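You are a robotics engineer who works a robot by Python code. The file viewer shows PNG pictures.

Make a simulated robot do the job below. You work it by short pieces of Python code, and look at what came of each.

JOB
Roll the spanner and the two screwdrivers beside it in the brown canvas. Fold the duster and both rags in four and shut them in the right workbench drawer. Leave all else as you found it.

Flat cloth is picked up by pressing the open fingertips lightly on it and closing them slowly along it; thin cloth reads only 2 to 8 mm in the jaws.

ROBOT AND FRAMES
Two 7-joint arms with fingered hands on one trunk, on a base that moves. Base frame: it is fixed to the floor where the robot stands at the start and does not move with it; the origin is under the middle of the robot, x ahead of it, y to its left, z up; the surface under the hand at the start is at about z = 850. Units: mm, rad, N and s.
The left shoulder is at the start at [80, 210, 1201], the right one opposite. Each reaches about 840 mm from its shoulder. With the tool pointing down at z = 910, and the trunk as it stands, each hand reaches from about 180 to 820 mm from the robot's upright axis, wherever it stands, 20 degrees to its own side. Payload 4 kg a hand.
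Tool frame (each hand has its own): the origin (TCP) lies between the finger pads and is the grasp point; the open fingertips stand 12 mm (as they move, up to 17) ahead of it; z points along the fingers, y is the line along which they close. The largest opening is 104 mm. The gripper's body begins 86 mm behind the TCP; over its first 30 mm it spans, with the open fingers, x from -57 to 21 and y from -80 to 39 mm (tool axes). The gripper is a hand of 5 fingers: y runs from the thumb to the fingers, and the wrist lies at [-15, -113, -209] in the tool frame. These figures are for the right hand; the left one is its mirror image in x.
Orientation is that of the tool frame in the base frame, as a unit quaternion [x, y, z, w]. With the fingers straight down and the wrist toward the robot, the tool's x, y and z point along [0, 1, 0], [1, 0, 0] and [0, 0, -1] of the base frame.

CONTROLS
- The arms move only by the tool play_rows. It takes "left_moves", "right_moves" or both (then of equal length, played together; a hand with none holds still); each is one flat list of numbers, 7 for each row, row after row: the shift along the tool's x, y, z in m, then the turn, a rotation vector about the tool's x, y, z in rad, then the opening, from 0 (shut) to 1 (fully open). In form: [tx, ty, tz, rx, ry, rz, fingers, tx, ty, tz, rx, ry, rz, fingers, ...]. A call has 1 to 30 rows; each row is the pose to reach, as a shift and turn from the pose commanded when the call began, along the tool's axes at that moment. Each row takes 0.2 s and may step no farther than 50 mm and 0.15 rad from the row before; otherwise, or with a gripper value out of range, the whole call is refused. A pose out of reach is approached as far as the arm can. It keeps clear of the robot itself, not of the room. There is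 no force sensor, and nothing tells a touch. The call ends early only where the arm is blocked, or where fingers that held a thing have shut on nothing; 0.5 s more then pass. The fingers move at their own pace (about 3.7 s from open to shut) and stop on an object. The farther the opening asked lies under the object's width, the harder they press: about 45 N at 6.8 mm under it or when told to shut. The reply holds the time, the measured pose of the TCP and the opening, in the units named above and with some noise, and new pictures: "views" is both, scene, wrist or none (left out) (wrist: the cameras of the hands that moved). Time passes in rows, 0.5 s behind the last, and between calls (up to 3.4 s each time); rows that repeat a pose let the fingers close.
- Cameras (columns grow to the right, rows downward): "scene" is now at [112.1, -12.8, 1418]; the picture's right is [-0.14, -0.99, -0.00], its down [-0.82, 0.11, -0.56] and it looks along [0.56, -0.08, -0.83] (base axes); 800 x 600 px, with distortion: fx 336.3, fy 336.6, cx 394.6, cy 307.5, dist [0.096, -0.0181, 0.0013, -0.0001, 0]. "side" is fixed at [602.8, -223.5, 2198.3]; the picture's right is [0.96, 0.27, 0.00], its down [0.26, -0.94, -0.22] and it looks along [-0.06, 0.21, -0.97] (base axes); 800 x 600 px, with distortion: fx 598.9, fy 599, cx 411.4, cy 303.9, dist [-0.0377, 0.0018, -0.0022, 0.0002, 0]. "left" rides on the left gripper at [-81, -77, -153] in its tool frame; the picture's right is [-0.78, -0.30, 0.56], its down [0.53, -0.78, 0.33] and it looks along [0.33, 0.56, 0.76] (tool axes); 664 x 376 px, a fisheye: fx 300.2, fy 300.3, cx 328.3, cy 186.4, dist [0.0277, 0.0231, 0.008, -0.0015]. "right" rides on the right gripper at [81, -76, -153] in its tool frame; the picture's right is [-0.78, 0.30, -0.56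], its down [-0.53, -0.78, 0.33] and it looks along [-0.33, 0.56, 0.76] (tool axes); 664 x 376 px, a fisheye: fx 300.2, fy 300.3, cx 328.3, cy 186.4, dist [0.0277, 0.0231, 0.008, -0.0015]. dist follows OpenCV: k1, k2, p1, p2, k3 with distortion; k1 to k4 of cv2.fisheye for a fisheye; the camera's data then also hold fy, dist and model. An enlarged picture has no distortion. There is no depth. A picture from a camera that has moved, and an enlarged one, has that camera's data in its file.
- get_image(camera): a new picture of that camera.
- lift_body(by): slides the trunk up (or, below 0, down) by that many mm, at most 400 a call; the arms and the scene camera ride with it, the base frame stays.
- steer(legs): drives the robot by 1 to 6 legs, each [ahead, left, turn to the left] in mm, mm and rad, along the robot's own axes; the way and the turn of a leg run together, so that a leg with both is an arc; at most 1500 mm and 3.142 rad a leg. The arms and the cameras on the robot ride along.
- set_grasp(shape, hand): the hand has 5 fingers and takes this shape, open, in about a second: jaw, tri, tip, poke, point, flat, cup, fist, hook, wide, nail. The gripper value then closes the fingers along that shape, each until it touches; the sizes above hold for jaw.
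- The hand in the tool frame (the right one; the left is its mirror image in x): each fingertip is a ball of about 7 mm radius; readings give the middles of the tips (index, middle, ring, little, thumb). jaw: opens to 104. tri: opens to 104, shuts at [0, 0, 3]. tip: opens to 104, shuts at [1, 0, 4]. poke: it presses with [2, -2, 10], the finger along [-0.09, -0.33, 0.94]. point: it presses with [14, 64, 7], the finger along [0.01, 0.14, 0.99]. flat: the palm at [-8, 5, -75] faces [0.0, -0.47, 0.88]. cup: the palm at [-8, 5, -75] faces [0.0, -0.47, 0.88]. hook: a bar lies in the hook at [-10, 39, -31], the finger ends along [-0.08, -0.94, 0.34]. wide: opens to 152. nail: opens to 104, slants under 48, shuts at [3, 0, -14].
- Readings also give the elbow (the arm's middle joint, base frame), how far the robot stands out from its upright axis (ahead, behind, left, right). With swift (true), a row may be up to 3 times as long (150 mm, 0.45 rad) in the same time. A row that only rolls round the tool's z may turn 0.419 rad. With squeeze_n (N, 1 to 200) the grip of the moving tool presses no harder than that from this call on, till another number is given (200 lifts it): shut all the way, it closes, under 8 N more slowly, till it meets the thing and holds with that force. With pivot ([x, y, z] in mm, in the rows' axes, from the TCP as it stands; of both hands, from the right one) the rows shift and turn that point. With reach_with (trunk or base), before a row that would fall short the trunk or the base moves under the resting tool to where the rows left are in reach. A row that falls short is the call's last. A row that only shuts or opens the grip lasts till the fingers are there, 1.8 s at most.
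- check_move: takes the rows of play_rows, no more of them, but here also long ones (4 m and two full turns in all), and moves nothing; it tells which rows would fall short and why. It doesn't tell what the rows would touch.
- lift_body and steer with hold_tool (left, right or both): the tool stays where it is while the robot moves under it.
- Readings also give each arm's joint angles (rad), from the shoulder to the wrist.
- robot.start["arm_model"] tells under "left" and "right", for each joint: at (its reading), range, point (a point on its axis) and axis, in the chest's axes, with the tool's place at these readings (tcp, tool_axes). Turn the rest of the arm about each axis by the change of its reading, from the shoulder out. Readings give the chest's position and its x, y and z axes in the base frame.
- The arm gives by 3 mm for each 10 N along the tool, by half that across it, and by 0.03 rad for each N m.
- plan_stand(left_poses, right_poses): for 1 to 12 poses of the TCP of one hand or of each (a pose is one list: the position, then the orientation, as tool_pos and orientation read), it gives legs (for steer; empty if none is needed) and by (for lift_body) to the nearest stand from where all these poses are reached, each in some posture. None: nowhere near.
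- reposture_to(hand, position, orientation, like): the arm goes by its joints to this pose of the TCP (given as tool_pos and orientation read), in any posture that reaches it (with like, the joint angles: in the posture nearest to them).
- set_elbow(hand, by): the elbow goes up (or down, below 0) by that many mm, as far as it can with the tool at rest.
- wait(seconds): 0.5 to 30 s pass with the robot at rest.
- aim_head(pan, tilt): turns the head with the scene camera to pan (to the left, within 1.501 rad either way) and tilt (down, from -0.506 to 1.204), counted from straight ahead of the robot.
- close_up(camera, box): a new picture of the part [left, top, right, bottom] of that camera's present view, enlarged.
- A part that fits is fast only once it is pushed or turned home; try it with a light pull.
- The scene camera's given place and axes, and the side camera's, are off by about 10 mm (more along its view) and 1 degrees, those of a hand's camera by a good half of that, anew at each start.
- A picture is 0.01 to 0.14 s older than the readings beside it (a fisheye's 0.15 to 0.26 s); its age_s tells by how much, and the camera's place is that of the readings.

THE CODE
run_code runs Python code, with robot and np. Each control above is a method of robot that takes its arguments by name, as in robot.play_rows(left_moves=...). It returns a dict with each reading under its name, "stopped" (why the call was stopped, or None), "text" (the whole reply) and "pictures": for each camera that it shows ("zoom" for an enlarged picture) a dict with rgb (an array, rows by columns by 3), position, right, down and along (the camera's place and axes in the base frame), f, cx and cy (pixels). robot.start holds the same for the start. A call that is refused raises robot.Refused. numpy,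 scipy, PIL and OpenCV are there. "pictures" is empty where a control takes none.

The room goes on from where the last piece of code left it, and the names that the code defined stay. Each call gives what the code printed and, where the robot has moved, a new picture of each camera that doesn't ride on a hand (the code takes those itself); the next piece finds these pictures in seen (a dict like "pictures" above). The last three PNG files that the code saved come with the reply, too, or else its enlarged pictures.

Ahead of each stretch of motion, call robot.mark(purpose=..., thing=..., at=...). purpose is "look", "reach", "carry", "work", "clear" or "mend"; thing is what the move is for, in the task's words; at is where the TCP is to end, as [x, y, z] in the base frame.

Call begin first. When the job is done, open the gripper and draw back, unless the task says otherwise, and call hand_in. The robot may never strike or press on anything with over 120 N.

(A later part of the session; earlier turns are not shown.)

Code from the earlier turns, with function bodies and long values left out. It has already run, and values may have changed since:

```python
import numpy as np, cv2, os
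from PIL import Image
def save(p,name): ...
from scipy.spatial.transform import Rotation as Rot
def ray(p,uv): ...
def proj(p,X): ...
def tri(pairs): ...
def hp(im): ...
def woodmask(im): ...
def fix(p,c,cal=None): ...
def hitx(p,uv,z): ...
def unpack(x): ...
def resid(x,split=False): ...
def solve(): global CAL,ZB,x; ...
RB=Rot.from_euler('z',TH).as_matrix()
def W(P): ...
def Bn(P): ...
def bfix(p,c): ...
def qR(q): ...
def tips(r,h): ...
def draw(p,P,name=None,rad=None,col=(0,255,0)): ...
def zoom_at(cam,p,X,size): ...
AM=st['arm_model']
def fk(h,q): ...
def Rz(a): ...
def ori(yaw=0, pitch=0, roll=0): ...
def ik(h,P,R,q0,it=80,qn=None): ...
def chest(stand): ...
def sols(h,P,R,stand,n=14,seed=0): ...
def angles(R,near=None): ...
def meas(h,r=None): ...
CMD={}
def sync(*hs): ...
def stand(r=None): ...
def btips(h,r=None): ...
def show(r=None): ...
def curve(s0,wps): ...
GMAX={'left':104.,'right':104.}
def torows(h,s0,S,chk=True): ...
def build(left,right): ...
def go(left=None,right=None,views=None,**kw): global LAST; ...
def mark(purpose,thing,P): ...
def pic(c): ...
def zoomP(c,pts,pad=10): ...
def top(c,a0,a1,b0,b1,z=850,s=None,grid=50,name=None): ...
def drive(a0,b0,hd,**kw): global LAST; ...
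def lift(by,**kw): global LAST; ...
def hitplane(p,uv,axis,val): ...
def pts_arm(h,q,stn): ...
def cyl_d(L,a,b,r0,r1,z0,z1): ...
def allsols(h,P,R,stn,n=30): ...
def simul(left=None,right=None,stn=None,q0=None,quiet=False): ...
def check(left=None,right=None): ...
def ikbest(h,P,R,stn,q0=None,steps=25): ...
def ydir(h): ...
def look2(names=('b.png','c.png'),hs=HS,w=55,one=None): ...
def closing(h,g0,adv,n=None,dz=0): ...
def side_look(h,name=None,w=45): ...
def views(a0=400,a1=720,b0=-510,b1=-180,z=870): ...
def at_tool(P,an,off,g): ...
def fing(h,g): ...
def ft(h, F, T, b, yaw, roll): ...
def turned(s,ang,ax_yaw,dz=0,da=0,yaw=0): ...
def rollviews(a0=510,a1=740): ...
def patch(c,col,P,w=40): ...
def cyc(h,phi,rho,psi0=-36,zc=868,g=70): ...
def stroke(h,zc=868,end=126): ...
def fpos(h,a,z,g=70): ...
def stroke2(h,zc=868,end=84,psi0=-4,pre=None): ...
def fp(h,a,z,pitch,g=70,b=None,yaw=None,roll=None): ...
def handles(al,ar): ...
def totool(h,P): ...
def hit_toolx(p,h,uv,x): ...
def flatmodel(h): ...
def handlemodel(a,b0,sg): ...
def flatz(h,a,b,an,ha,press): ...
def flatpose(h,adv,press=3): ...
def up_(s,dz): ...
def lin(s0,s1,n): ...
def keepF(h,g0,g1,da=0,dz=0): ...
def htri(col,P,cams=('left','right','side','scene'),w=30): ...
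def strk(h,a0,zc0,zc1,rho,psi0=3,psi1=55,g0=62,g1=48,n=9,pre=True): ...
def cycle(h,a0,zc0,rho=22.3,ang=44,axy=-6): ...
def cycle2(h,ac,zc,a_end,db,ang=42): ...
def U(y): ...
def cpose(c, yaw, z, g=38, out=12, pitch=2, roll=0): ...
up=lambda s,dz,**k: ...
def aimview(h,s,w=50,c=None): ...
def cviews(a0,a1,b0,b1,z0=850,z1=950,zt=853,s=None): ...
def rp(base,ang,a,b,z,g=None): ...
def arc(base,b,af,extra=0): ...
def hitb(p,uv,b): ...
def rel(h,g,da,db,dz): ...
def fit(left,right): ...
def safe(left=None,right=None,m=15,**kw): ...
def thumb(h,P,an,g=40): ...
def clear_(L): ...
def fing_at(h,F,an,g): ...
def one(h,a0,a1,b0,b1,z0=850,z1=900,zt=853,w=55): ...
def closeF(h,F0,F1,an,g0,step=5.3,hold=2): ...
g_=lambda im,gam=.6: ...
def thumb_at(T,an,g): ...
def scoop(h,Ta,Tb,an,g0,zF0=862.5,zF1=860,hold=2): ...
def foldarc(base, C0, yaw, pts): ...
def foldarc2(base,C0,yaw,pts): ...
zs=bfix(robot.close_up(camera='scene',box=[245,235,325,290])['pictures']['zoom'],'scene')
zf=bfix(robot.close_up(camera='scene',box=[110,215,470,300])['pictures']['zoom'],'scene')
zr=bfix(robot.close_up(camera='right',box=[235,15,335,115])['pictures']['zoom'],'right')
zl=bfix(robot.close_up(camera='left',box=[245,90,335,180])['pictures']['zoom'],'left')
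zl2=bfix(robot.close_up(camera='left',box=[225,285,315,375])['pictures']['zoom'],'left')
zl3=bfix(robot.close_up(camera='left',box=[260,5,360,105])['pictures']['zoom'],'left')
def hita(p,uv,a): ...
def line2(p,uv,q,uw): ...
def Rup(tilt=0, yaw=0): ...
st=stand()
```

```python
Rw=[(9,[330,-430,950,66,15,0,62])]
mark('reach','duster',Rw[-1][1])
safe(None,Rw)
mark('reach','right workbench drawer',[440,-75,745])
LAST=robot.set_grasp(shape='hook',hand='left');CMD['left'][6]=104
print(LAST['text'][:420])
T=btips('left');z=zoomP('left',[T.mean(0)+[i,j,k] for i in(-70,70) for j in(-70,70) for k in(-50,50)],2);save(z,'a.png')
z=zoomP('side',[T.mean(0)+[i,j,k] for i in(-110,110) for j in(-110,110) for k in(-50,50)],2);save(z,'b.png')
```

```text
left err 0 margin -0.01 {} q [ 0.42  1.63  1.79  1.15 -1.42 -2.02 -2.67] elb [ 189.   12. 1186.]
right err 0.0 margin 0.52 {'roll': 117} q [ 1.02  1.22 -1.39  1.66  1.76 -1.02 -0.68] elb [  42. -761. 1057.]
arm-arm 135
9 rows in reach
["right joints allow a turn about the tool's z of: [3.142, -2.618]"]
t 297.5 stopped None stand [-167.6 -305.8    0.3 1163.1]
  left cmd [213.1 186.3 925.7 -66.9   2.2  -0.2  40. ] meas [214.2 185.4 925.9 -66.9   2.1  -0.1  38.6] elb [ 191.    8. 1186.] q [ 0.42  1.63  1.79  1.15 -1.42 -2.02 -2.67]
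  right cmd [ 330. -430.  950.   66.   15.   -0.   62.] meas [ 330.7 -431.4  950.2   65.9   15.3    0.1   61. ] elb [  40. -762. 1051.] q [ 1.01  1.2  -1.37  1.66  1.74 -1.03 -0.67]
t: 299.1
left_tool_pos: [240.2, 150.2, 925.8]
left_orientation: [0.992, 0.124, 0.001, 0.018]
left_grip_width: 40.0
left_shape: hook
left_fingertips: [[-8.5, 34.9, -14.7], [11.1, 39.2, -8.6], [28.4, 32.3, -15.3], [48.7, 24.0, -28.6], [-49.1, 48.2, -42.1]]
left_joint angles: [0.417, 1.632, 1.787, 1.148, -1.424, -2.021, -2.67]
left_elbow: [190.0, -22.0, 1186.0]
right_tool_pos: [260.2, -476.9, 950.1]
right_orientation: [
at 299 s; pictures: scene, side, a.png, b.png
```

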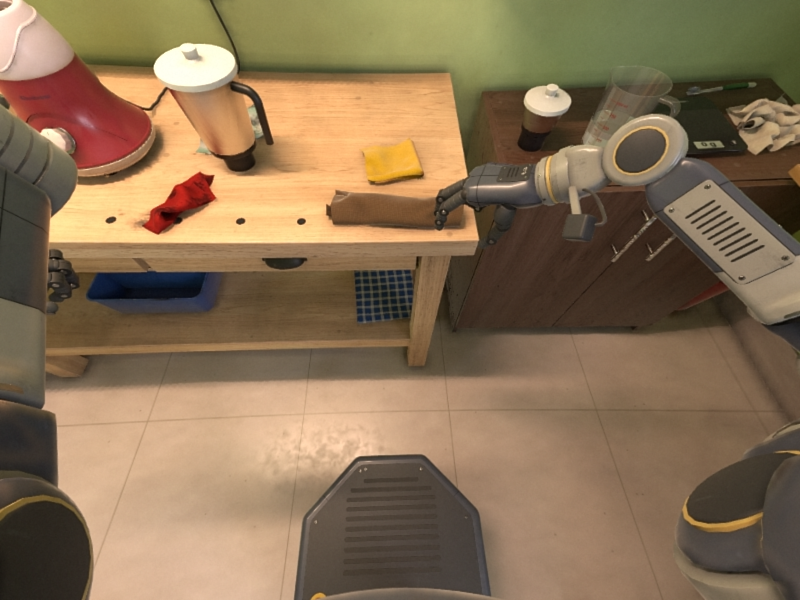

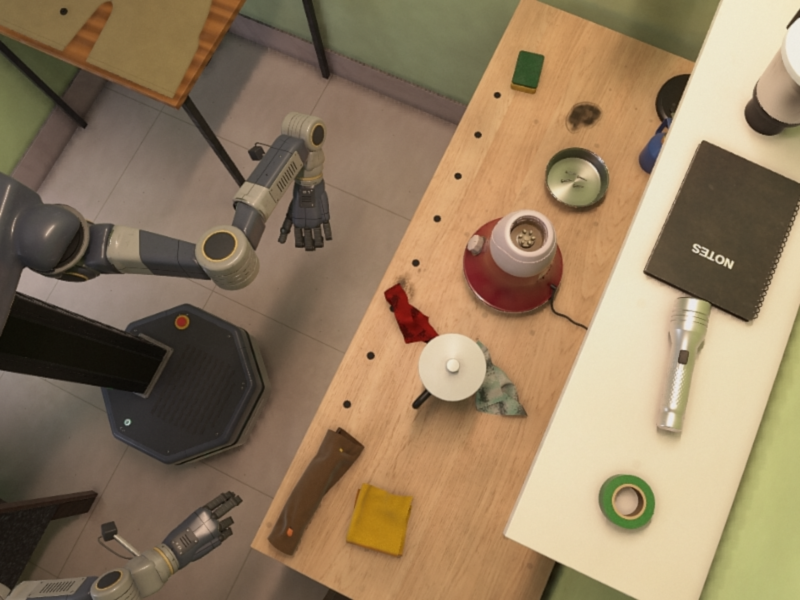

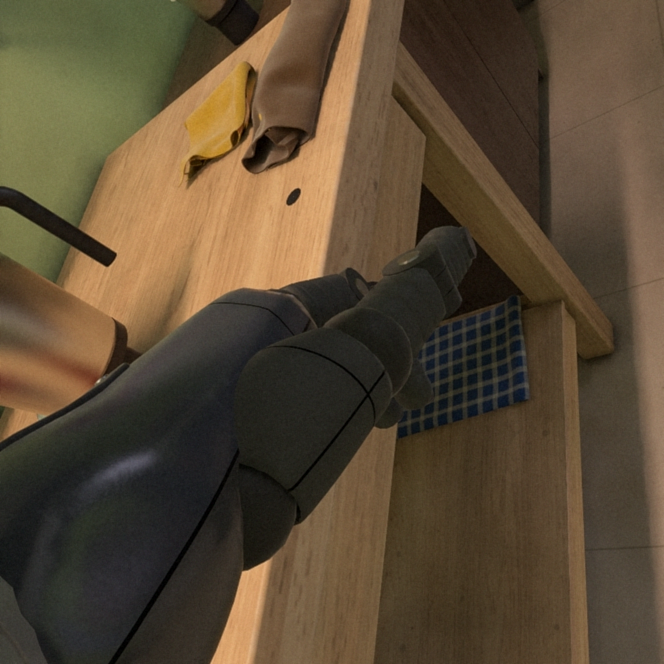

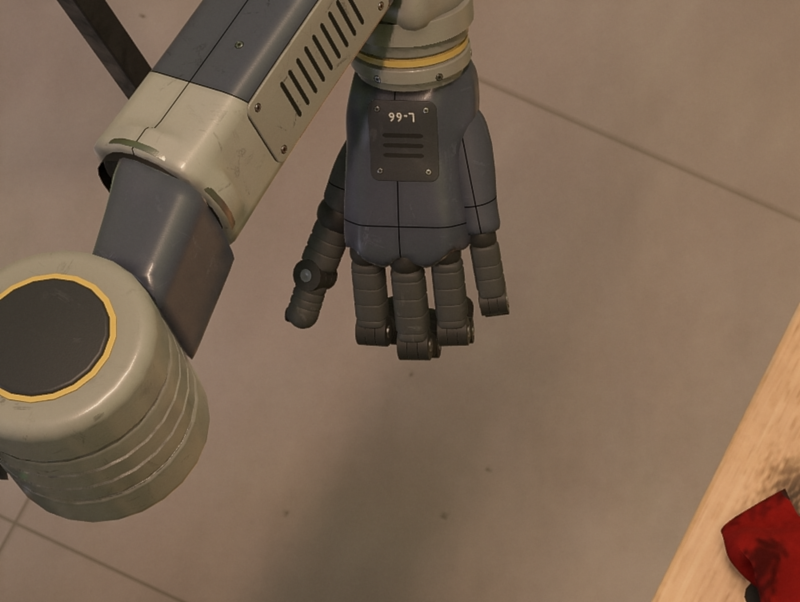

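```python
HT=np.array([[-8.5,34.9,-14.7],[11.1,39.2,-8.6],[28.4,32.3,-15.3],[48.7,24,-28.6],[-49.1,48.2,-42.1]])
RH_=Rot.from_rotvec(np.radians(-3)*np.array([-1.,0,0])).as_matrix()@Rup(-10)
print((HT-HT[1])@RH_.T)
def hookP(tip): return np.array(tip,float)-RH_@HT[1]
st=stand();c,Rc=chest(st)
q=np.array([-1.29,-0.39,0.87,1.56,-0.34,-0.52,-2.33]);P0=hookP([385,-63,692])
m,q0=ikbest('left',P0,RH_,st,q0=q);print(m,q0.round(2),P0)
q=q0.copy();lo,hi=np.array(AM['left']['range']).T
for tip in([410,-63,694],[445,-63,695],[445,-63,719],[380,-63,719],[320,-63,719],[260,-63,719],[190,-63,719],[190,-63,690],[140,-63,690]):
    q,e=ik('left',Rc.T@(hookP(tip)-c),Rc.T@RH_,q);L=pts_arm('left',q,st);print(tip,round(e,3),np.minimum(q-lo,hi-q).min().round(2),q.round(2),L[5,:3].round())
qa=np.array(LAST['left_joint angles'])
for t in np.linspace(0,1,11):
    qq=qa+(q0-qa)*t;L=pts_arm('left',qq,st);p,R,_,_=fk('left',qq);print(round(t,1),(Rc@p+c).round(),L[5,:3].round(),{k:int(v) for k,v in clear_(L).items() if v<120})
```

```text
[[ -5.26  19.3    6.31]
 [  0.     0.     0.  ]
 [ -5.4  -17.69   7.04]
 [-17.06 -38.51  16.45]
 [-34.55  60.28   0.11]]
-1 [-1.82 -0.43  1.43  1.48  0.06 -0.78 -2.65] [400.28 -53.86 729.64]
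[410, -63, 694] 0.233 0.05 [-1.82 -0.46  1.41  1.43  0.1  -0.78 -2.65] [-77.  43. 896.]
[445, -63, 695] 0.463 0.05 [-1.82 -0.5   1.39  1.36  0.17 -0.81 -2.65] [-74.  54. 902.]
[445, -63, 719] 0.486 0.05 [-1.82 -0.53  1.4   1.43  0.2  -0.89 -2.65] [-73.  61. 906.]
[380, -63, 719] 0.05 0.05 [-1.82 -0.23  1.67  1.57  0.05 -0.88 -2.94] [-94. -23. 871.]
[320, -63, 719] 0.0 0.2 [-1.28 -0.34  1.04  1.75  0.01 -0.87 -2.8 ] [-139.    6.  883.]
[260, -63, 719] 0.0 0.44 [-1.08 -0.55  0.7   1.9  -0.09 -0.82 -2.56] [-184.   50.  915.]
[190, -63, 719] 0.0 0.39 [-0.88 -0.76  0.41  2.03 -0.28 -0.74 -2.36] [-238.   69.  958.]
[190, -63, 690] 0.0 0.43 [-0.85 -0.73  0.38  1.93 -0.34 -0.66 -2.32] [-237.   61.  951.]
[140, -63, 690] 0.0 0.29 [-0.69 -0.86  0.21  1.98 -0.52 -0.57 -2.21] [-279.   55.  982.]
0.0 [210. 189. 927.] [ 190.   12. 1186.] {}
0.1 [240. 134. 844.] [ 204.  -54. 1124.] {'bench': 105}
0.2 [246.  84. 770.] [ 191. -120. 1063.] {'bench': 85}
0.3 [236.  48. 708.] [ 152. -176. 1007.] {'bench': 94}
0.4 [220.  32. 660.] [  94. -210.  957.] {'bench': 100}
0.5 [211.  33. 629.] [  27. -218.  916.] {'bench': 116}
0.6 [218.  42. 616.] [ -36. -197.  886.] {}
0.7 [244.  49. 621.] [ -86. -152.  868.] {}
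0.8 [286.  41. 640.] [-111.  -91.  863.] {}
0.9 [336.  11. 673.] [-109.  -24.  871.] {'bench': 114}
1.0 [383. -47. 715.] [-79.  35. 891.] {'bench': 79}
at 299 s; pictures: none, as the robot has not moved
```

```python
def body_d(L,stn):
    a0,b0,hd,z=stn;X=(L[:,:3]-[a0,b0,0])@Rz(hd)
    def box(lo_,hi_):
        d=np.maximum(np.maximum(np.array(lo_)-X,X-np.array(hi_)),0);return (np.linalg.norm(d,axis=1)-L[:,3])
    return min(box([-260,-90,0],[-80,90,z])[3:].min(),box([-130,-150,z-90],[50,150,z+90])[4:].min())
def track(h,poses,stn,q0,opt=3):
    c,Rc=chest(stn);q=np.array(q0);lo,hi=np.array(AM[h]['range']).T;mm=9;bd=1e9;Q=[]
    for P,R in poses:
        q,e=ik(h,Rc.T@(np.array(P)-c),Rc.T@R,q)
        for k in range(opt):
            p,Rr,pts,axs=fk(h,q);J=np.vstack([np.cross(axs,p-pts).T/300,axs.T]);nv=np.linalg.svd(J)[2][-1]
            g=np.exp(-(q-lo)*6)-np.exp(-(hi-q)*6)
            q,e=ik(h,Rc.T@(np.array(P)-c),Rc.T@R,q+nv*np.clip(nv@g,-.06,.06),it=20)
        if e>3e-3: return -1,0,Q
        mm=min(mm,np.minimum(q-lo,hi-q).min());bd=min(bd,body_d(pts_arm(h,q,stn),stn));Q.append(q.copy())
    return mm,bd,Q
poses=[(hookP([a,-63,719]),RH_) for a in np.linspace(445,190,9)]
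import time;t0=time.time();res=[]
for a0 in(-168,-100):
  for b0 in(-305,-380):
    for z in(1163,1010):
      stn=(a0,b0,0,z);S=sols('left',poses[0][0],RH_,stn,n=12);best=[]
      for x in S:
          m,bd,Q=track('left',poses,stn,x[1])
          if m>0: best.append((round(m,2),int(bd),Q[0].round(2),Q[-1].round(2)))
      best.sort(key=lambda t:-min(t[0],t[1]/100));print(stn,best[:1])
print(time.time()-t0)
```

```text
(-168, -305, 0, 1163) []
(-168, -305, 0, 1010) [(np.float64(0.07), 7, array([-0.82,  1.21,  1.63,  1.64, -0.62, -1.04,  2.11]), array([-1.36,  1.15,  2.28,  2.49, -0.04, -1.32,  1.71]))]
(-168, -380, 0, 1163) []
(-168, -380, 0, 1010) [(np.float64(0.16), 123, array([-0.58,  1.32,  1.71,  1.6 , -0.61, -1.09,  1.85]), array([-0.73,  1.12,  2.12,  2.41, -0.13, -1.69,  1.37]))]
(-100, -305, 0, 1163) []
(-100, -305, 0, 1010) []
(-100, -380, 0, 1163) [(np.float64(0.09), 128, array([-1.76, -0.73,  1.34,  1.53,  0.31, -0.72, -2.6 ]), array([-0.62, -1.06,  0.43,  2.05, -0.05, -0.37, -2.59]))]
(-100, -380, 0, 1010) [(np.float64(0.05), 83, array([-0.67,  1.32,  1.8 ,  1.86, -0.52, -1.2 ,  1.69]), array([-0.79,  0.83,  2.4 ,  2.52,  0.24, -1.95,  1.43]))]
4.574950456619263
at 299 s; pictures: none, as the robot has not moved
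```

```python
t0=time.time()
for a0 in(-168,-240,-310):
  for b0 in(-305,-400):
    for z in(1163,1080,960,850):
      stn=(a0,b0,0,z);S=sols('left',poses[0][0],RH_,stn,n=10);best=[]
      for x in S:
          m,bd,Q=track('left',poses,stn,x[1])
          if m>0: best.append((float(round(m,2)),int(bd),Q[0].round(2),Q[-1].round(2)))
      best.sort(key=lambda t:-min(t[0],t[1]/100));print(stn,best[:1])
print(time.time()-t0)
```

```text
(-168, -305, 0, 1163) []
(-168, -305, 0, 1080) []
(-168, -305, 0, 960) []
(-168, -305, 0, 850) []
(-168, -400, 0, 1163) [(0.09, 88, array([-0.45,  1.05,  1.89,  1.26, -0.29, -0.84,  1.64]), array([-0.87,  0.8 ,  2.47,  1.95,  0.29, -1.38,  1.31]))]
(-168, -400, 0, 1080) [(0.26, 106, array([-0.49,  1.21,  1.83,  1.46, -0.46, -0.99,  1.72]), array([-0.81,  0.89,  2.3 ,  2.2 ,  0.13, -1.58,  1.41]))]
(-168, -400, 0, 960) [(0.12, 155, array([-0.52,  1.42,  1.63,  1.62, -0.73, -1.18,  1.85]), array([-0.42,  1.53,  1.92,  2.45, -0.59, -1.72,  1.04]))]
(-168, -400, 0, 850) [(0.11, 150, array([-0.51,  1.6 ,  1.4 ,  1.62, -0.95, -1.36,  1.99]), array([-0.51,  1.88,  1.32,  2.45, -1.25, -1.73,  1.18]))]
(-240, -305, 0, 1163) [(0.2, 24, array([-0.55,  1.02,  1.7 ,  1.  , -0.51, -0.6 ,  2.12]), array([-1.39,  0.84,  2.36,  1.9 ,  0.17, -0.92,  1.78]))]
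(-240, -305, 0, 1080) [(0.34, 37, array([-0.51,  1.47,  2.11,  1.21, -0.8 , -0.56,  1.78]), array([-1.22,  1.1 ,  2.23,  2.14, -0.05, -1.1 ,  1.68]))]
(-240, -305, 0, 960) [(0.2, 49, array([-0.65,  1.33,  1.47,  1.37, -0.81, -1.03,  2.29]), array([-1.16,  1.23,  1.77,  2.36, -0.51, -1.38,  1.87]))]
(-240, -305, 0, 850) [(0.2, 73, array([-0.62,  1.5 ,  1.29,  1.37, -0.98, -1.23,  2.38]), array([-1.08,  1.58,  1.26,  2.37, -1.09, -1.52,  1.86]))]
(-240, -400, 0, 1163) [(0.35, 90, array([-0.27,  1.09,  1.79,  0.92, -0.49, -0.67,  1.83]), array([-0.92,  0.74,  2.22,  1.83,  0.18, -1.2 ,  1.58]))]
(-240, -400, 0, 1080) [(0.49, 110, array([-0.36,  1.23,  1.73,  1.14, -0.61, -0.84,  1.91]), array([-0.78,  0.95,  2.08,  2.05, -0.04, -1.41,  1.56]))]
(-240, -400, 0, 960) [(0.31, 153, array([-0.4 ,  1.42,  1.58,  1.3 , -0.8 , -1.06,  2.04]), array([-0.61,  1.39,  1.77,  2.26, -0.55, -1.58,  1.43]))]
(-240, -400, 0, 850) [(0.3, 158, array([-0.39,  1.58,  1.39,  1.3 , -0.97, -1.25,  2.17]), array([-0.6 ,  1.74,  1.38,  2.26, -1.08, -1.63,  1.48]))]
(-310, -305, 0, 1163) [(0.49, 52, array([-0.26,  1.09,  1.61,  0.53, -0.92, -0.44,  2.47]), array([-1.19,  0.8 ,  2.08,  1.72, -0.02, -0.87,  1.95]))]
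(-310, -305, 0, 1080) [(0.53, 68, array([-0.37,  1.35,  1.9 ,  0.81, -1.08, -0.54,  2.27]), array([-1.06,  1.13,  2.03,  1.94, -0.24, -1.02,  1.77]))]
(-310, -305, 0, 960) [(0.44, 84, array([-0.46,  1.5 ,  1.68,  0.99, -1.13, -0.8 ,  2.38]), array([-1.02,  1.4 ,  1.73,  2.12, -0.65, -1.2 ,  1.85]))]
(-310, -305, 0, 850) [(0.44, 93, array([-0.46,  1.63,  1.46,  0.99, -1.19, -1.03,  2.51]), array([-0.98,  1.56,  1.32,  2.12, -1.03, -1.43,  1.99]))]
(-310, -400, 0, 1163) [(0.37, 122, array([ 0.01,  1.17,  1.93,  0.41, -1.08, -0.43,  2.16]), array([-0.68,  0.91,  2.06,  1.65, -0.03, -1.09,  1.52]))]
(-310, -400, 0, 1080) [(0.66, 124, array([-0.16,  1.24,  1.63,  0.72, -0.82, -0.69,  2.19]), array([-0.7 ,  1.02,  1.91,  1.86, -0.2 , -1.26,  1.65]))]
(-310, -400, 0, 960) [(0.53, 153, array([-0.24,  1.42,  1.52,  0.91, -0.91, -0.94,  2.27]), array([-0.63,  1.34,  1.67,  2.04, -0.58, -1.44,  1.65]))]
(-310, -400, 0, 850) [(0.46, 160, array([-0.24,  1.68,  1.56,  0.91, -1.18, -1.05,  2.33]), array([-0.6 ,  1.64,  1.39,  2.04, -0.98, -1.55,  1.71]))]
8.372299909591675
at 299 s; pictures: none, as the robot has not moved
```

```python
drive(-240,-400,0)
st=stand();c,Rc=chest(st)
P0=hookP([375,-63,692])
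m,q0=ikbest('left',P0,RH_,st,q0=[-0.4,1.0,1.85,1.2,-0.35,-0.75,1.8]);print(m,q0.round(2),P0)
qa=np.array(LAST['left_joint angles'])
for t in np.linspace(0,1,11):
    qq=qa+(q0-qa)*t;L=pts_arm('left',qq,st);p,R,_,_=fk('left',qq);print(round(t,1),(Rc@p+c).round(),L[5,:3].round(),{k:int(v) for k,v in clear_(L).items() if v<120},int(body_d(L,st)))
```

```text
t 300.9 stopped None stand [-239.7 -399.4   -0.5 1163. ]
  left cmd [145.2  89.3 926.  -67.2   2.1  -0.1 104. ] meas [145.2  89.3 926.  -67.2   2.1  -0.1  40. ] elb [ 120.  -89. 1186.] q [ 0.42  1.63  1.79  1.15 -1.42 -2.02 -2.67]
  right cmd [ 258.  -527.9  949.9   65.5   15.1    0.1   62. ] meas [ 258.  -527.9  949.9   65.5   15.1    0.1   61. ] elb [ -34. -857. 1051.] q [ 1.01  1.2  -1.37  1.66  1.73 -1.03 -0.66]
1.0]
trunk travel left (down, up): [-538.0, 302.0]
robot x, y, heading: [-302.4, -356.5, -0.163]
stands out: [560.0, 270.0, 660.0, 530.0]
chest position: [-298.5, -357.6, 1163.0]
chest axes: [[0.987, -0.1607, -0.0027], [0.1607, 0.987, -0.0003], [0.0027, -0.0002, 1.0]]
head pan, tilt: [-0.002, 1.051]
1.0295262332163893 [-0.46  0.74  1.53  1.18 -0.09 -0.83  1.97] [390.28 -53.86 729.64]
0.0 [145.  91. 928.] [ 122.  -87. 1187.] {} 236
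0.1 [168.  71. 894.] [ 131. -112. 1159.] {} 233
0.2 [196.  47. 863.] [ 135. -139. 1132.] {} 227
0.3 [227.  20. 835.] [ 134. -165. 1105.] {'bench': 111} 220
0.4 [261.  -6. 810.] [ 128. -192. 1078.] {'bench': 82} 210
0.5 [296. -27. 788.] [ 118. -217. 1052.] {'bench': 62} 198
0.6 [330. -43. 770.] [ 103. -240. 1027.] {'bench': 51} 185
0.7 [358. -52. 756.] [  84. -260. 1003.] {'bench': 49} 172
0.8 [379. -56. 746.] [  62. -277.  981.] {'bench': 58} 158
0.9 [389. -56. 738.] [  37. -289.  960.] {'bench': 68} 144
1.0 [390. -54. 730.] [  10. -297.  941.] {'bench': 73} 131
at 301 s; pictures: scene, side
```

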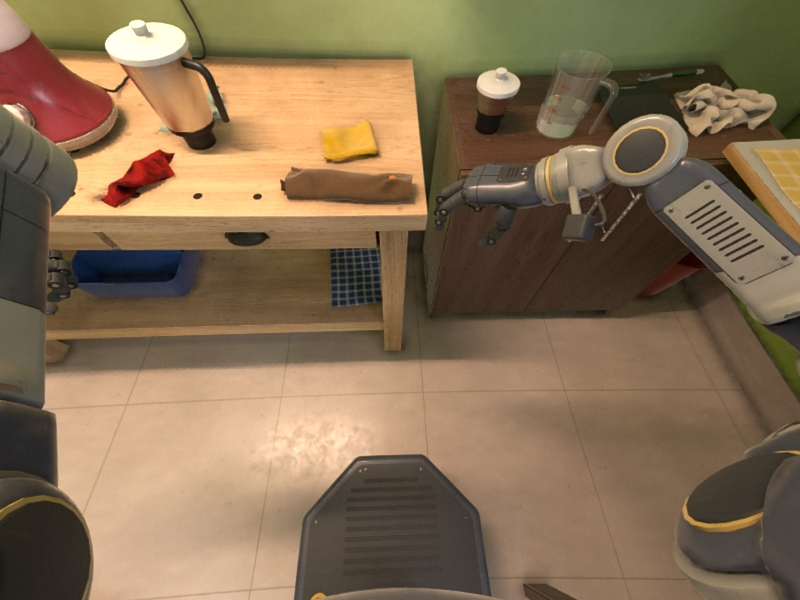

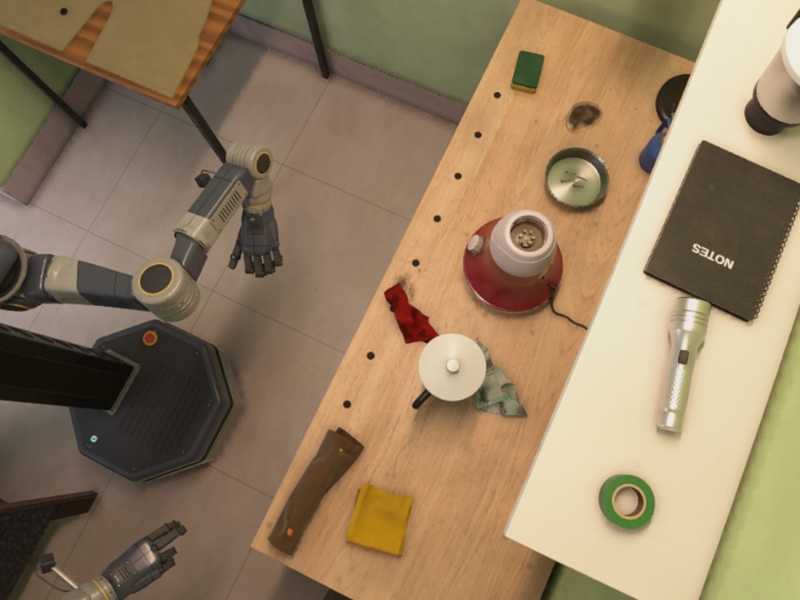

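```python
P0=hookP([335,-63,695])
m,q0=ikbest('left',P0,RH_,st,q0=[-0.46,0.74,1.53,1.18,-0.09,-0.83,1.97]);print(m,q0.round(2))
mark('reach','right workbench drawer',hookP([445,-63,719]))
LAST=robot.reposture_to(hand='left',position=[float(v) for v in W(P0)],orientation=[float(v) for v in Rot.from_matrix(RB@RH_).as_quat()],like=[float(v) for v in q0])
print(LAST['stopped'],LAST['left_joint angles'],Bn(LAST['left_tool_pos']),btips('left'))
box=[[a,b,k] for a in(425,455) for b in(-125,0) for k in(670,800)]
zl=zoomP('left',box,3);zs=zoomP('scene',box,2)
Image.fromarray(np.hstack([g_(zl['rgb'],.6),np.vstack([pic('left')['rgb'],np.zeros((288,664,3),np.uint8)])])).save('a.png');Image.fromarray(g_(zs['rgb'],.6)).save('b.png')
```

```text
0.9927600586543568 [-0.6   0.62  1.57  1.34  0.02 -0.91  2.01]
None [-0.593, 0.628, 1.583, 1.344, 0.021, -0.916, 1.983] [349.94 -53.99 732.3 ] [[328.45 -44.34 702.85]
 [333.54 -63.46 696.66]
 [329.27 -80.3  703.03]
 [317.27 -99.88 714.48]
 [299.96  -1.59 694.  ]]
at 307 s; pictures: scene, side, a.png, b.png
```

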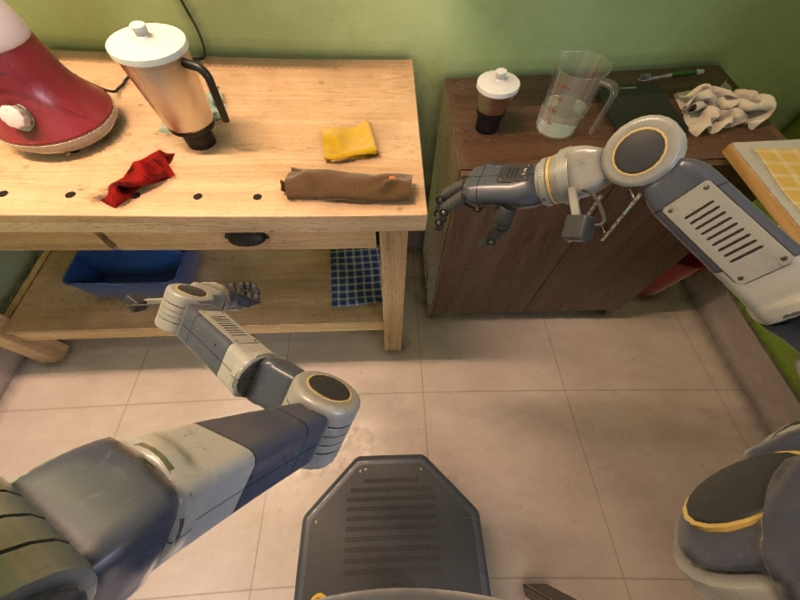

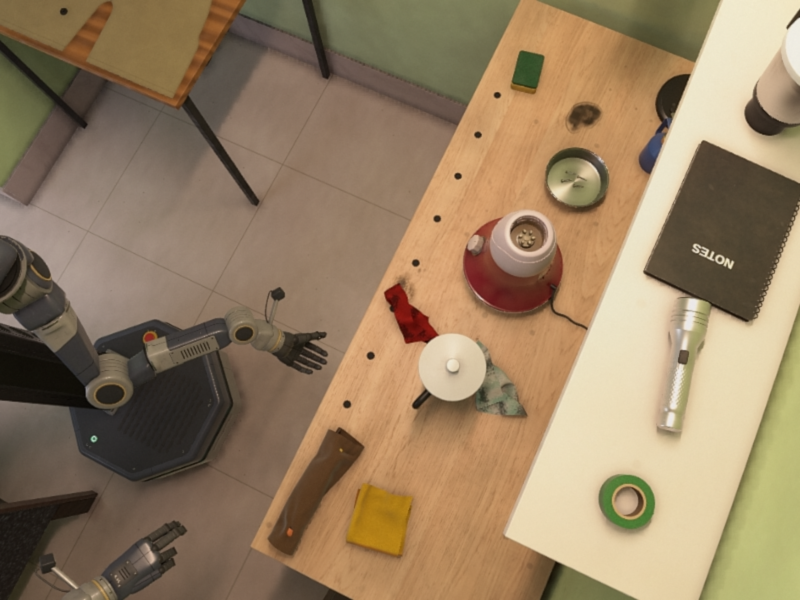

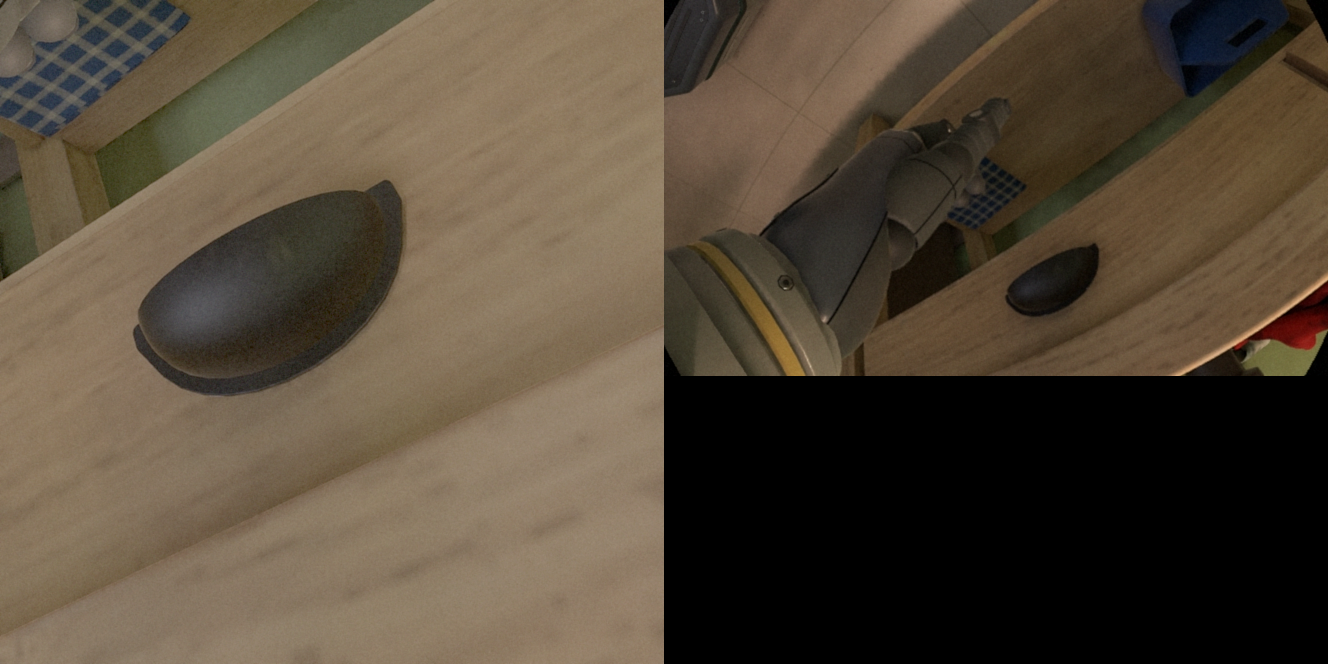

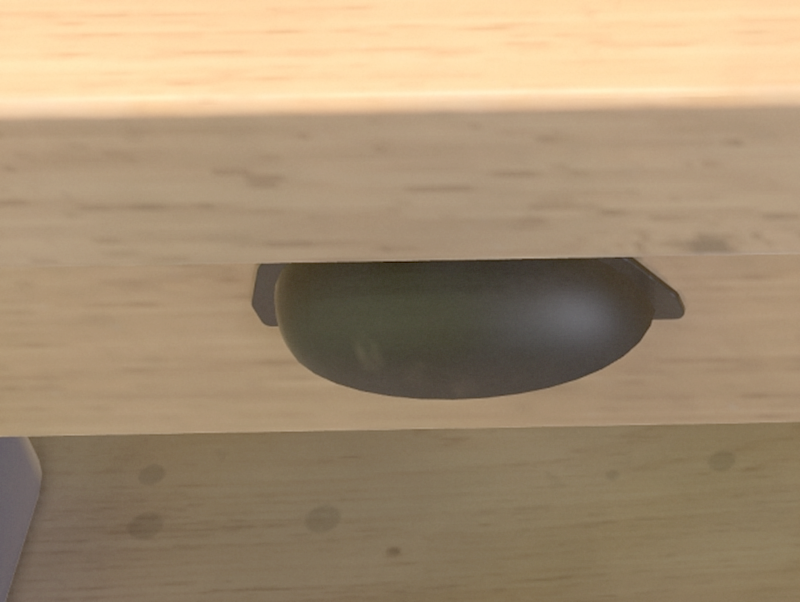

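```python
print('left ear',tri([(zl,(386,181)),(zs,(266,325))]))
print('right ear',tri([(zl,(136,328)),(zs,(682,318))]))
print('nose',line2(zl,(250,213),zs,(455,399)),'bottom edge',line2(zl,(250,118),zs,(455,430)))
print('top',hita(zl,(290,382),452),'rim ends',hita(zl,(364,192),451),hita(zl,(140,324),451))
```

```text
left ear (array([453.1, -13.2, 719.5]), [0.2, 0.2])
right ear (array([ 453.8, -114.8,  718.7]), [0.6, 0.6])
nose [429.2 718. ] bottom edge [464.3 664.3]
top [452.  -67.7 759.5] rim ends [451.  -20.4 720.2] [ 451.  -110.8  720.1]
at 307 s; pictures: none, as the robot has not moved
```

```python
MP={'left':(hookP([335,-63,695]),RH_.copy())}
def goM(h,wps,g=1.0,R1=None,chk=True,**kw):
    # wps: [(n,P)] bench positions of the TCP; orientation slerps to R1
    global LAST
    P0,R0=MP[h];S=curve(np.r_[P0,0,0,0,0],[(n_,list(P)+[0,0,0,0]) for n_,P in wps])[:,:3];rows=[]
    rv=np.zeros(3) if R1 is None else Rot.from_matrix(R0.T@R1).as_rotvec()
    for i,P in enumerate(S): rows+=list(R0.T@(P-P0)/1000)+list(rv*(i+1)/len(S))+[g]
    rows=[float(v) for v in rows]
    if chk:
        t=robot.check_move(**{h+'_moves':rows})['text'];assert t.startswith('every row is in reach'),t
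    LAST=robot.play_rows(**{h+'_moves':rows},**kw);MP[h]=(S[-1].copy(),R0 if R1 is None else R1)
    m=Bn(LAST[h+'_tool_pos']);Rm=RB.T@qR(LAST[h+'_orientation'])
    print('t',LAST['t'],'stopped',LAST['stopped'],'cmd',S[-1].round(1),'meas',m.round(1),'rot err',np.degrees(Rot.from_matrix(Rm@MP[h][1].T).as_rotvec()).round(1),'q',np.round(LAST[h+'_joint angles'],2))
    if LAST['stopped']: MP[h]=(m,Rm)
    print(btips(h).round(1))
goM('left',[(5,hookP([425,-64,692])),(3,hookP([446,-64,693])),(5,hookP([446,-64,718]))])
zl=zoomP('left',box,3);zs=zoomP('scene',box,2)
Image.fromarray(np.hstack([g_(zl['rgb'],.6),np.vstack([pic('left')['rgb'],np.zeros((288,664,3),np.uint8)])])).save('a.png');Image.fromarray(g_(zs['rgb'],.6)).save('b.png')
```

```text
t 310.2 stopped None cmd [461.3 -54.9 755.6] meas [461.2 -54.4 749. ] rot err [ 1.5 -0.7 -0.4] q [-0.29  0.87  1.39  0.94 -0.26 -0.72  2.07]
[[440.2 -43.9 719.5]
 [445.3 -62.9 712.9]
 [440.9 -79.9 718.8]
 [427.8 -99.8 719.8]
 [411.9  -0.8 711.4]]
at 310 s; pictures: scene, side, a.png, b.png
```

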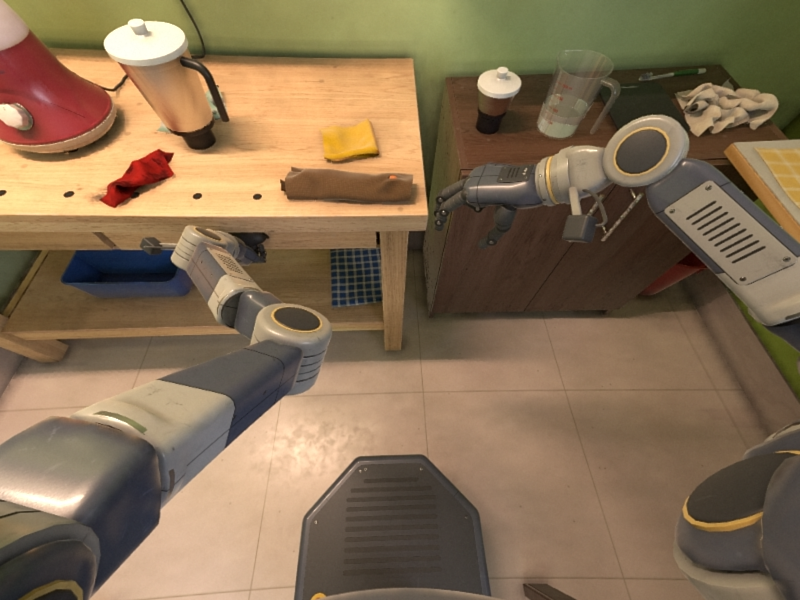

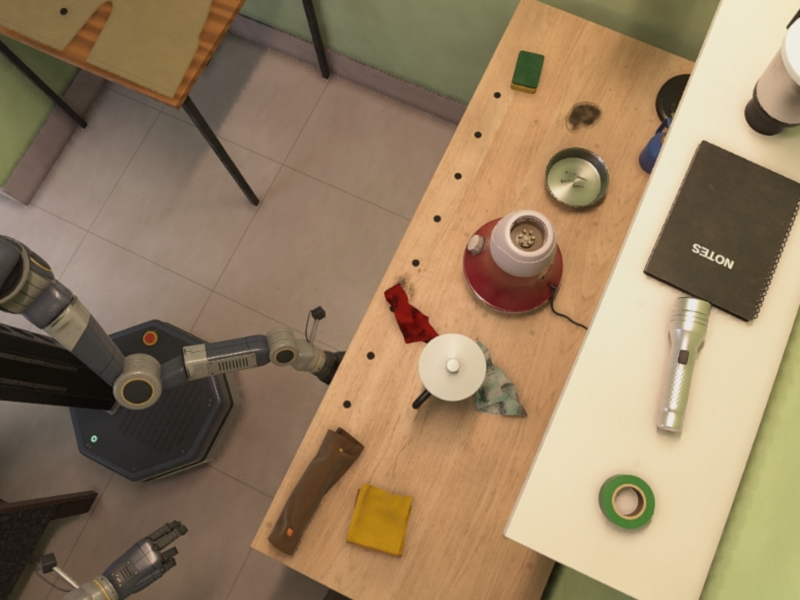

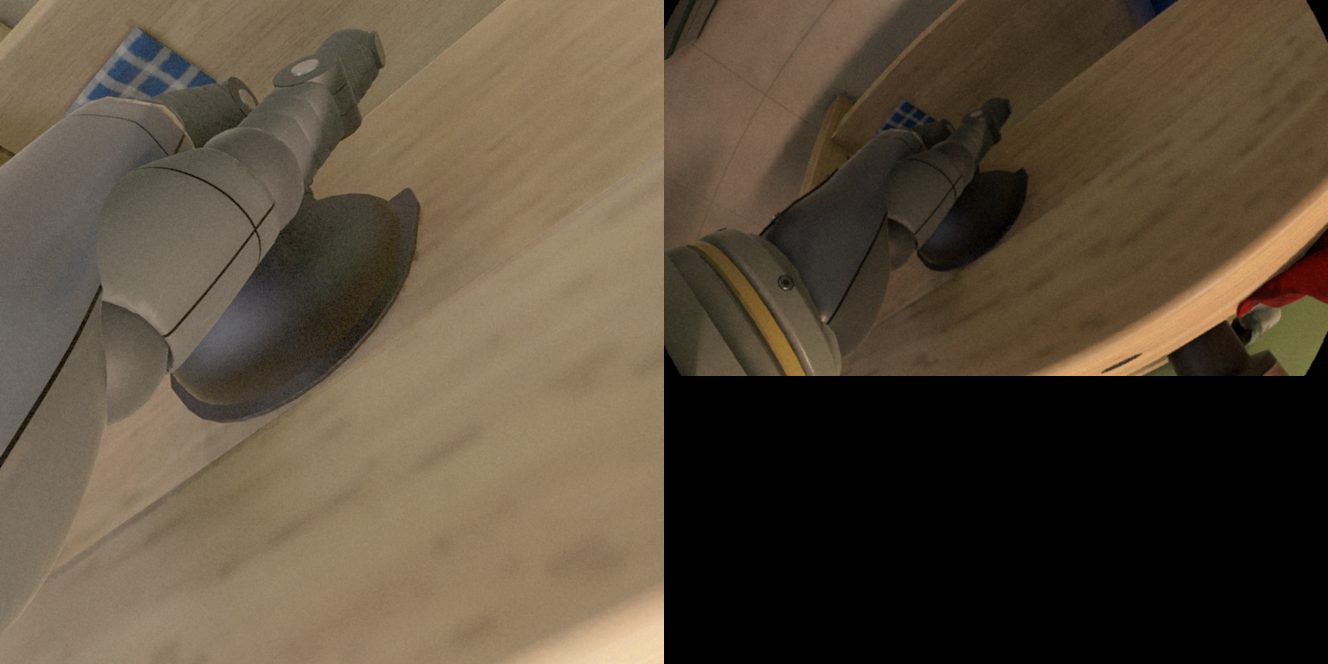

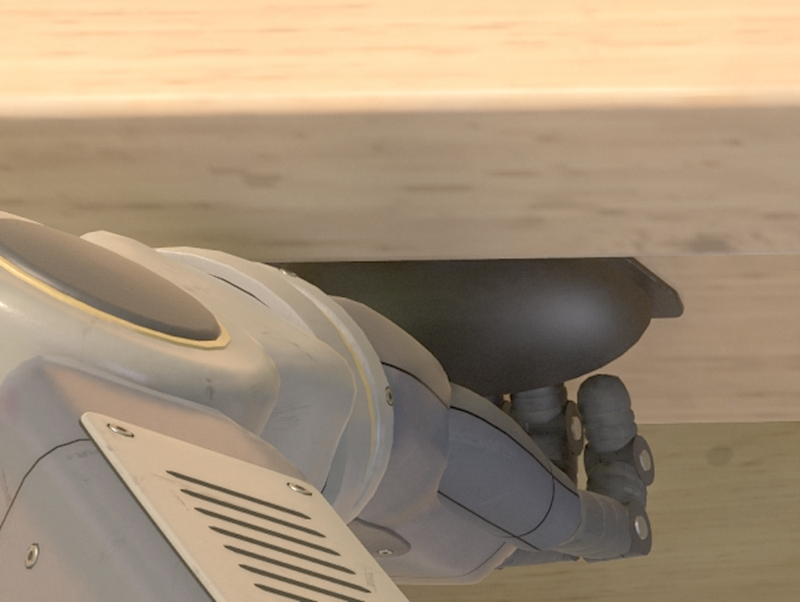

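```python
import inspect
p=pic('scene');save(p,'s.png')
z=zoomP('scene',[[380,-160,650],[460,40,800],[380,40,650],[460,-160,800]],10);save(z,'z.png')
l=pic('left');save(l,'l.png')
print(btips('left').round(1), HT)
print(LAST['text'])
```

```text
[[440.2 -43.9 719.5]
 [445.3 -62.9 712.9]
 [440.9 -79.9 718.8]
 [427.8 -99.8 719.8]
 [411.9  -0.8 711.4]] [[ -8.5  34.9 -14.7]
 [ 11.1  39.2  -8.6]
 [ 28.4  32.3 -15.3]
 [ 48.7  24.  -28.6]
 [-49.1  48.2 -42.1]]
t: 310.2
left_tool_pos: [447.3, -125.0, 749.0]
left_orientation: [-0.474, 0.597, -0.474, 0.442]
left_grip_width: 40.0
left_shape: hook
left_fingertips: [[-8.0, 33.2, -16.0], [11.4, 37.4, -10.0], [27.9, 31.0, -15.4], [47.8, 30.5, -28.6], [-50.1, 49.1, -42.3]]
left_joint angles: [-0.288, 0.867, 1.393, 0.935, -0.26, -0.721, 2.066]
left_elbow: [7.0, -279.0, 967.0]
right_tool_pos: [174.7, -560.9, 949.6]
right_orientation: [0.285, 0.95, 0.126, 0.036]
right_grip_width: 61.0
right_shape: tri
right_fingertips: [[9.2, 38.6, 4.7], [-7.0, 37.7, 4.4], [-25.0, -7.2, -55.6], [-37.5, -8.4, -62.0], [0.3, -38.9, 3.6]]
right_joint angles: [1.014, 1.201, -1.37, 1.672, 1.731, -1.03, -0.66]
right_elbow: [-167.0, -842.0, 1052.0]
left joints allow a turn about the tool's z of: [0.698, -1.571]
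trunk travel left (down, up): [-538.0, 302.0]
robot x, y, heading: [-302.4, -356.4, -0.163]
stands out: [700.0, 270.0, 420.0, 530.0]
chest position: [-295.0, -357.6, 1163.4]
chest axes: [[0.987, -0.1605, -0.0057], [0.1605, 0.987, -0.0008], [0.0058, -0.0002, 1.0]]
head pan, tilt: [-0.002, 1.051]
at 310 s; pictures: s.png, z.png, l.png
```

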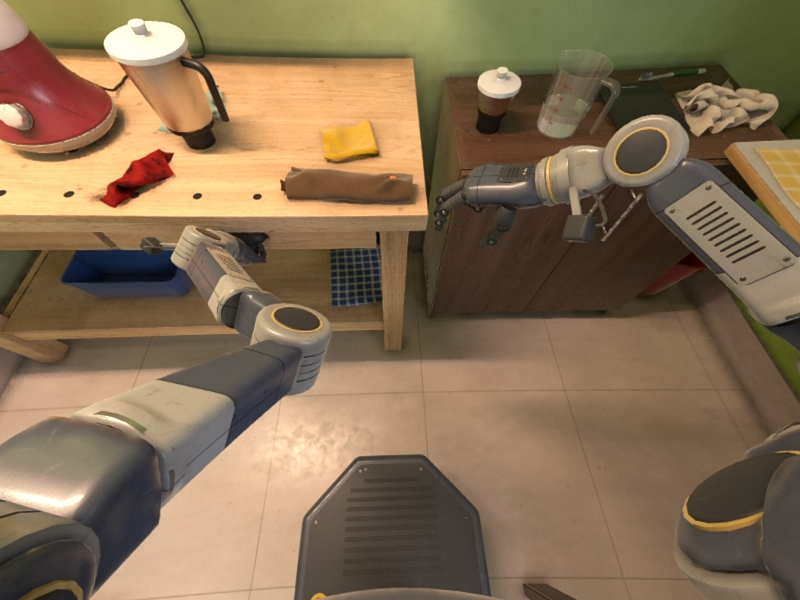

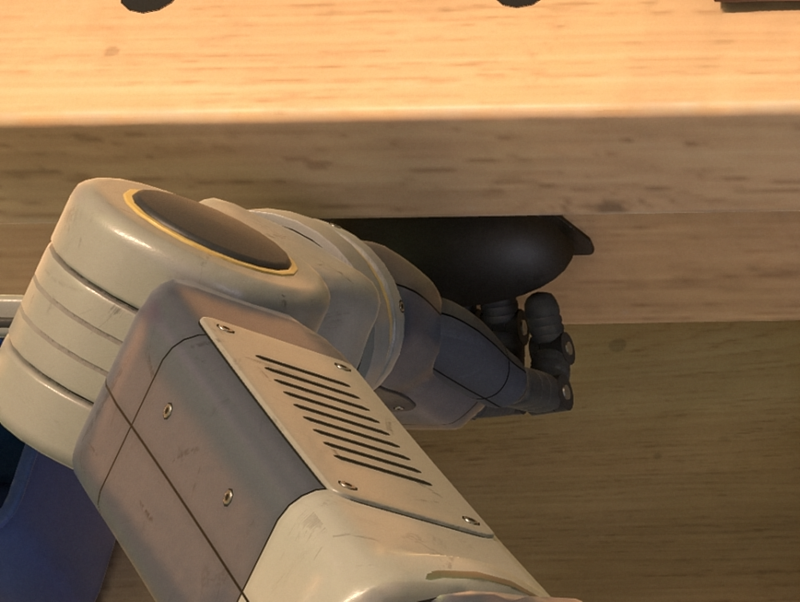

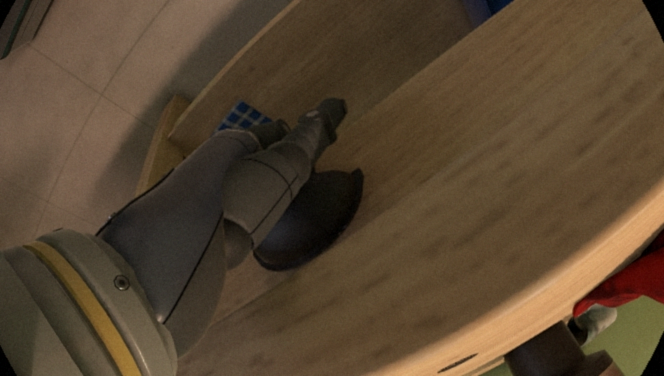

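```python
from PIL import ImageDraw
z=zoomP('scene',[[400,-130,680],[460,0,770],[400,0,680],[460,-130,770]],6)
im=Image.fromarray(z['rgb']);d=ImageDraw.Draw(im)
T=btips('left')
for t,u in zip(T,proj(z,T)):
    r=np.linalg.norm(proj(z,t+[0,7,0])[0]-u);d.ellipse([u[0]-r,u[1]-r,u[0]+r,u[1]+r],outline='yellow')
th=np.linspace(-np.pi/2,np.pi/2,30)
rim=np.c_[454.5-26.5*np.cos(th),-64+45*np.sin(th),719+0*th]
d.line([tuple(u) for u in proj(z,rim)],fill='cyan')
im.save('z.png')
l=pic('left')
z2=bfix(robot.close_up(camera='left',box=[200,80,420,290])['pictures']['zoom'],'left')
im=Image.fromarray(np.clip(z2['rgb'].astype(float)*2.2,0,255).astype(np.uint8));d=ImageDraw.Draw(im)
for t,u in zip(T,proj(z2,T)):
    r=np.linalg.norm(proj(z2,t+[0,0,7])[0]-u);d.ellipse([u[0]-r,u[1]-r,u[0]+r,u[1]+r],outline='yellow')
d.line([tuple(u) for u in proj(z2,rim)],fill='cyan')
im.save('l.png');print(l['position'])
```

```text
[317.95  19.87 859.36]
at 310 s; pictures: z.png, l.png
```

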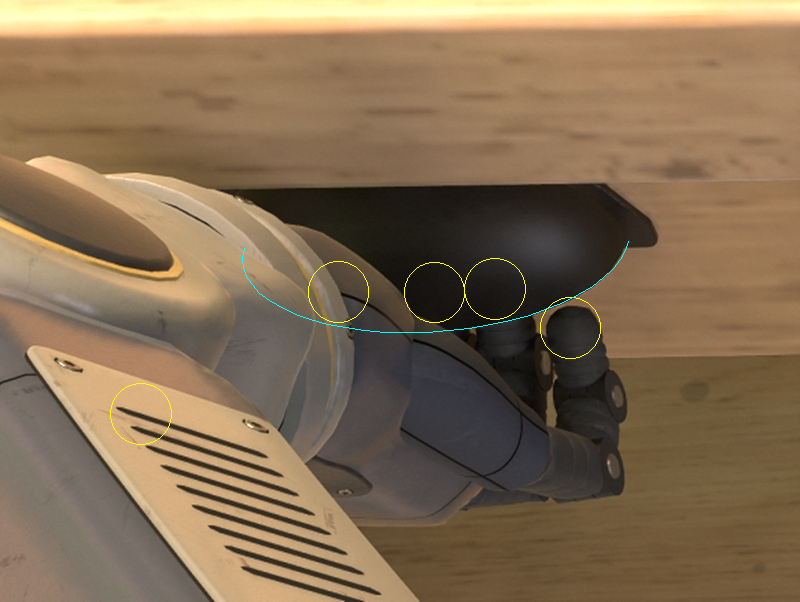

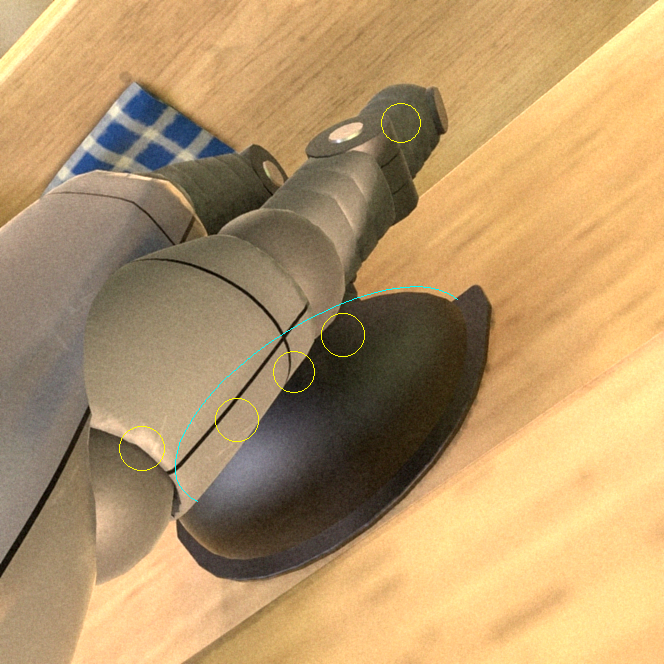

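```python
print(Rot.from_matrix((RB.T@qR(LAST['left_orientation']))@RH_.T).as_rotvec()*57.3)
RH2=Rot.from_rotvec([np.radians(11),0,0]).as_matrix()@RH_
def hookP2(tip): return np.array(tip,float)-RH2@HT[1]
P=hookP2([445,-66,721])
print(P,(P+HT@RH2.T).round(1))
mark('reach','right workbench drawer',P)
goM('left',[(3,P)],R1=RH2)
print(LAST['left_fingertips'])
```

```text
[ 1.49 -0.72 -0.45]
[460.28 -64.21 759.69] [[ 439.7  -48.3  730.9]
 [ 445.   -66.   721. ]
 [ 439.6  -84.7  724.5]
 [ 427.9 -106.9  729.8]
 [ 410.4   -6.9  732.6]]
t 311.3 stopped None cmd [460.3 -64.2 759.7] meas [460.6 -58.8 750.6] rot err [ 2.8 -1.1 -0.2] q [-0.39  0.82  1.36  0.97 -0.41 -0.54  2.15]
[[ 439.6  -42.4  723.9]
 [ 445.   -59.5  713.4]
 [ 440.7  -77.3  715.5]
 [ 427.6 -105.8  720.6]
 [ 411.1    1.2  724.9]]
[[-8.0, 33.2, -16.0], [11.4, 37.4, -10.0], [27.9, 31.0, -15.4], [53.6, 20.1, -30.4], [-50.1, 49.1, -42.3]]
at 311 s; pictures: scene, side
```

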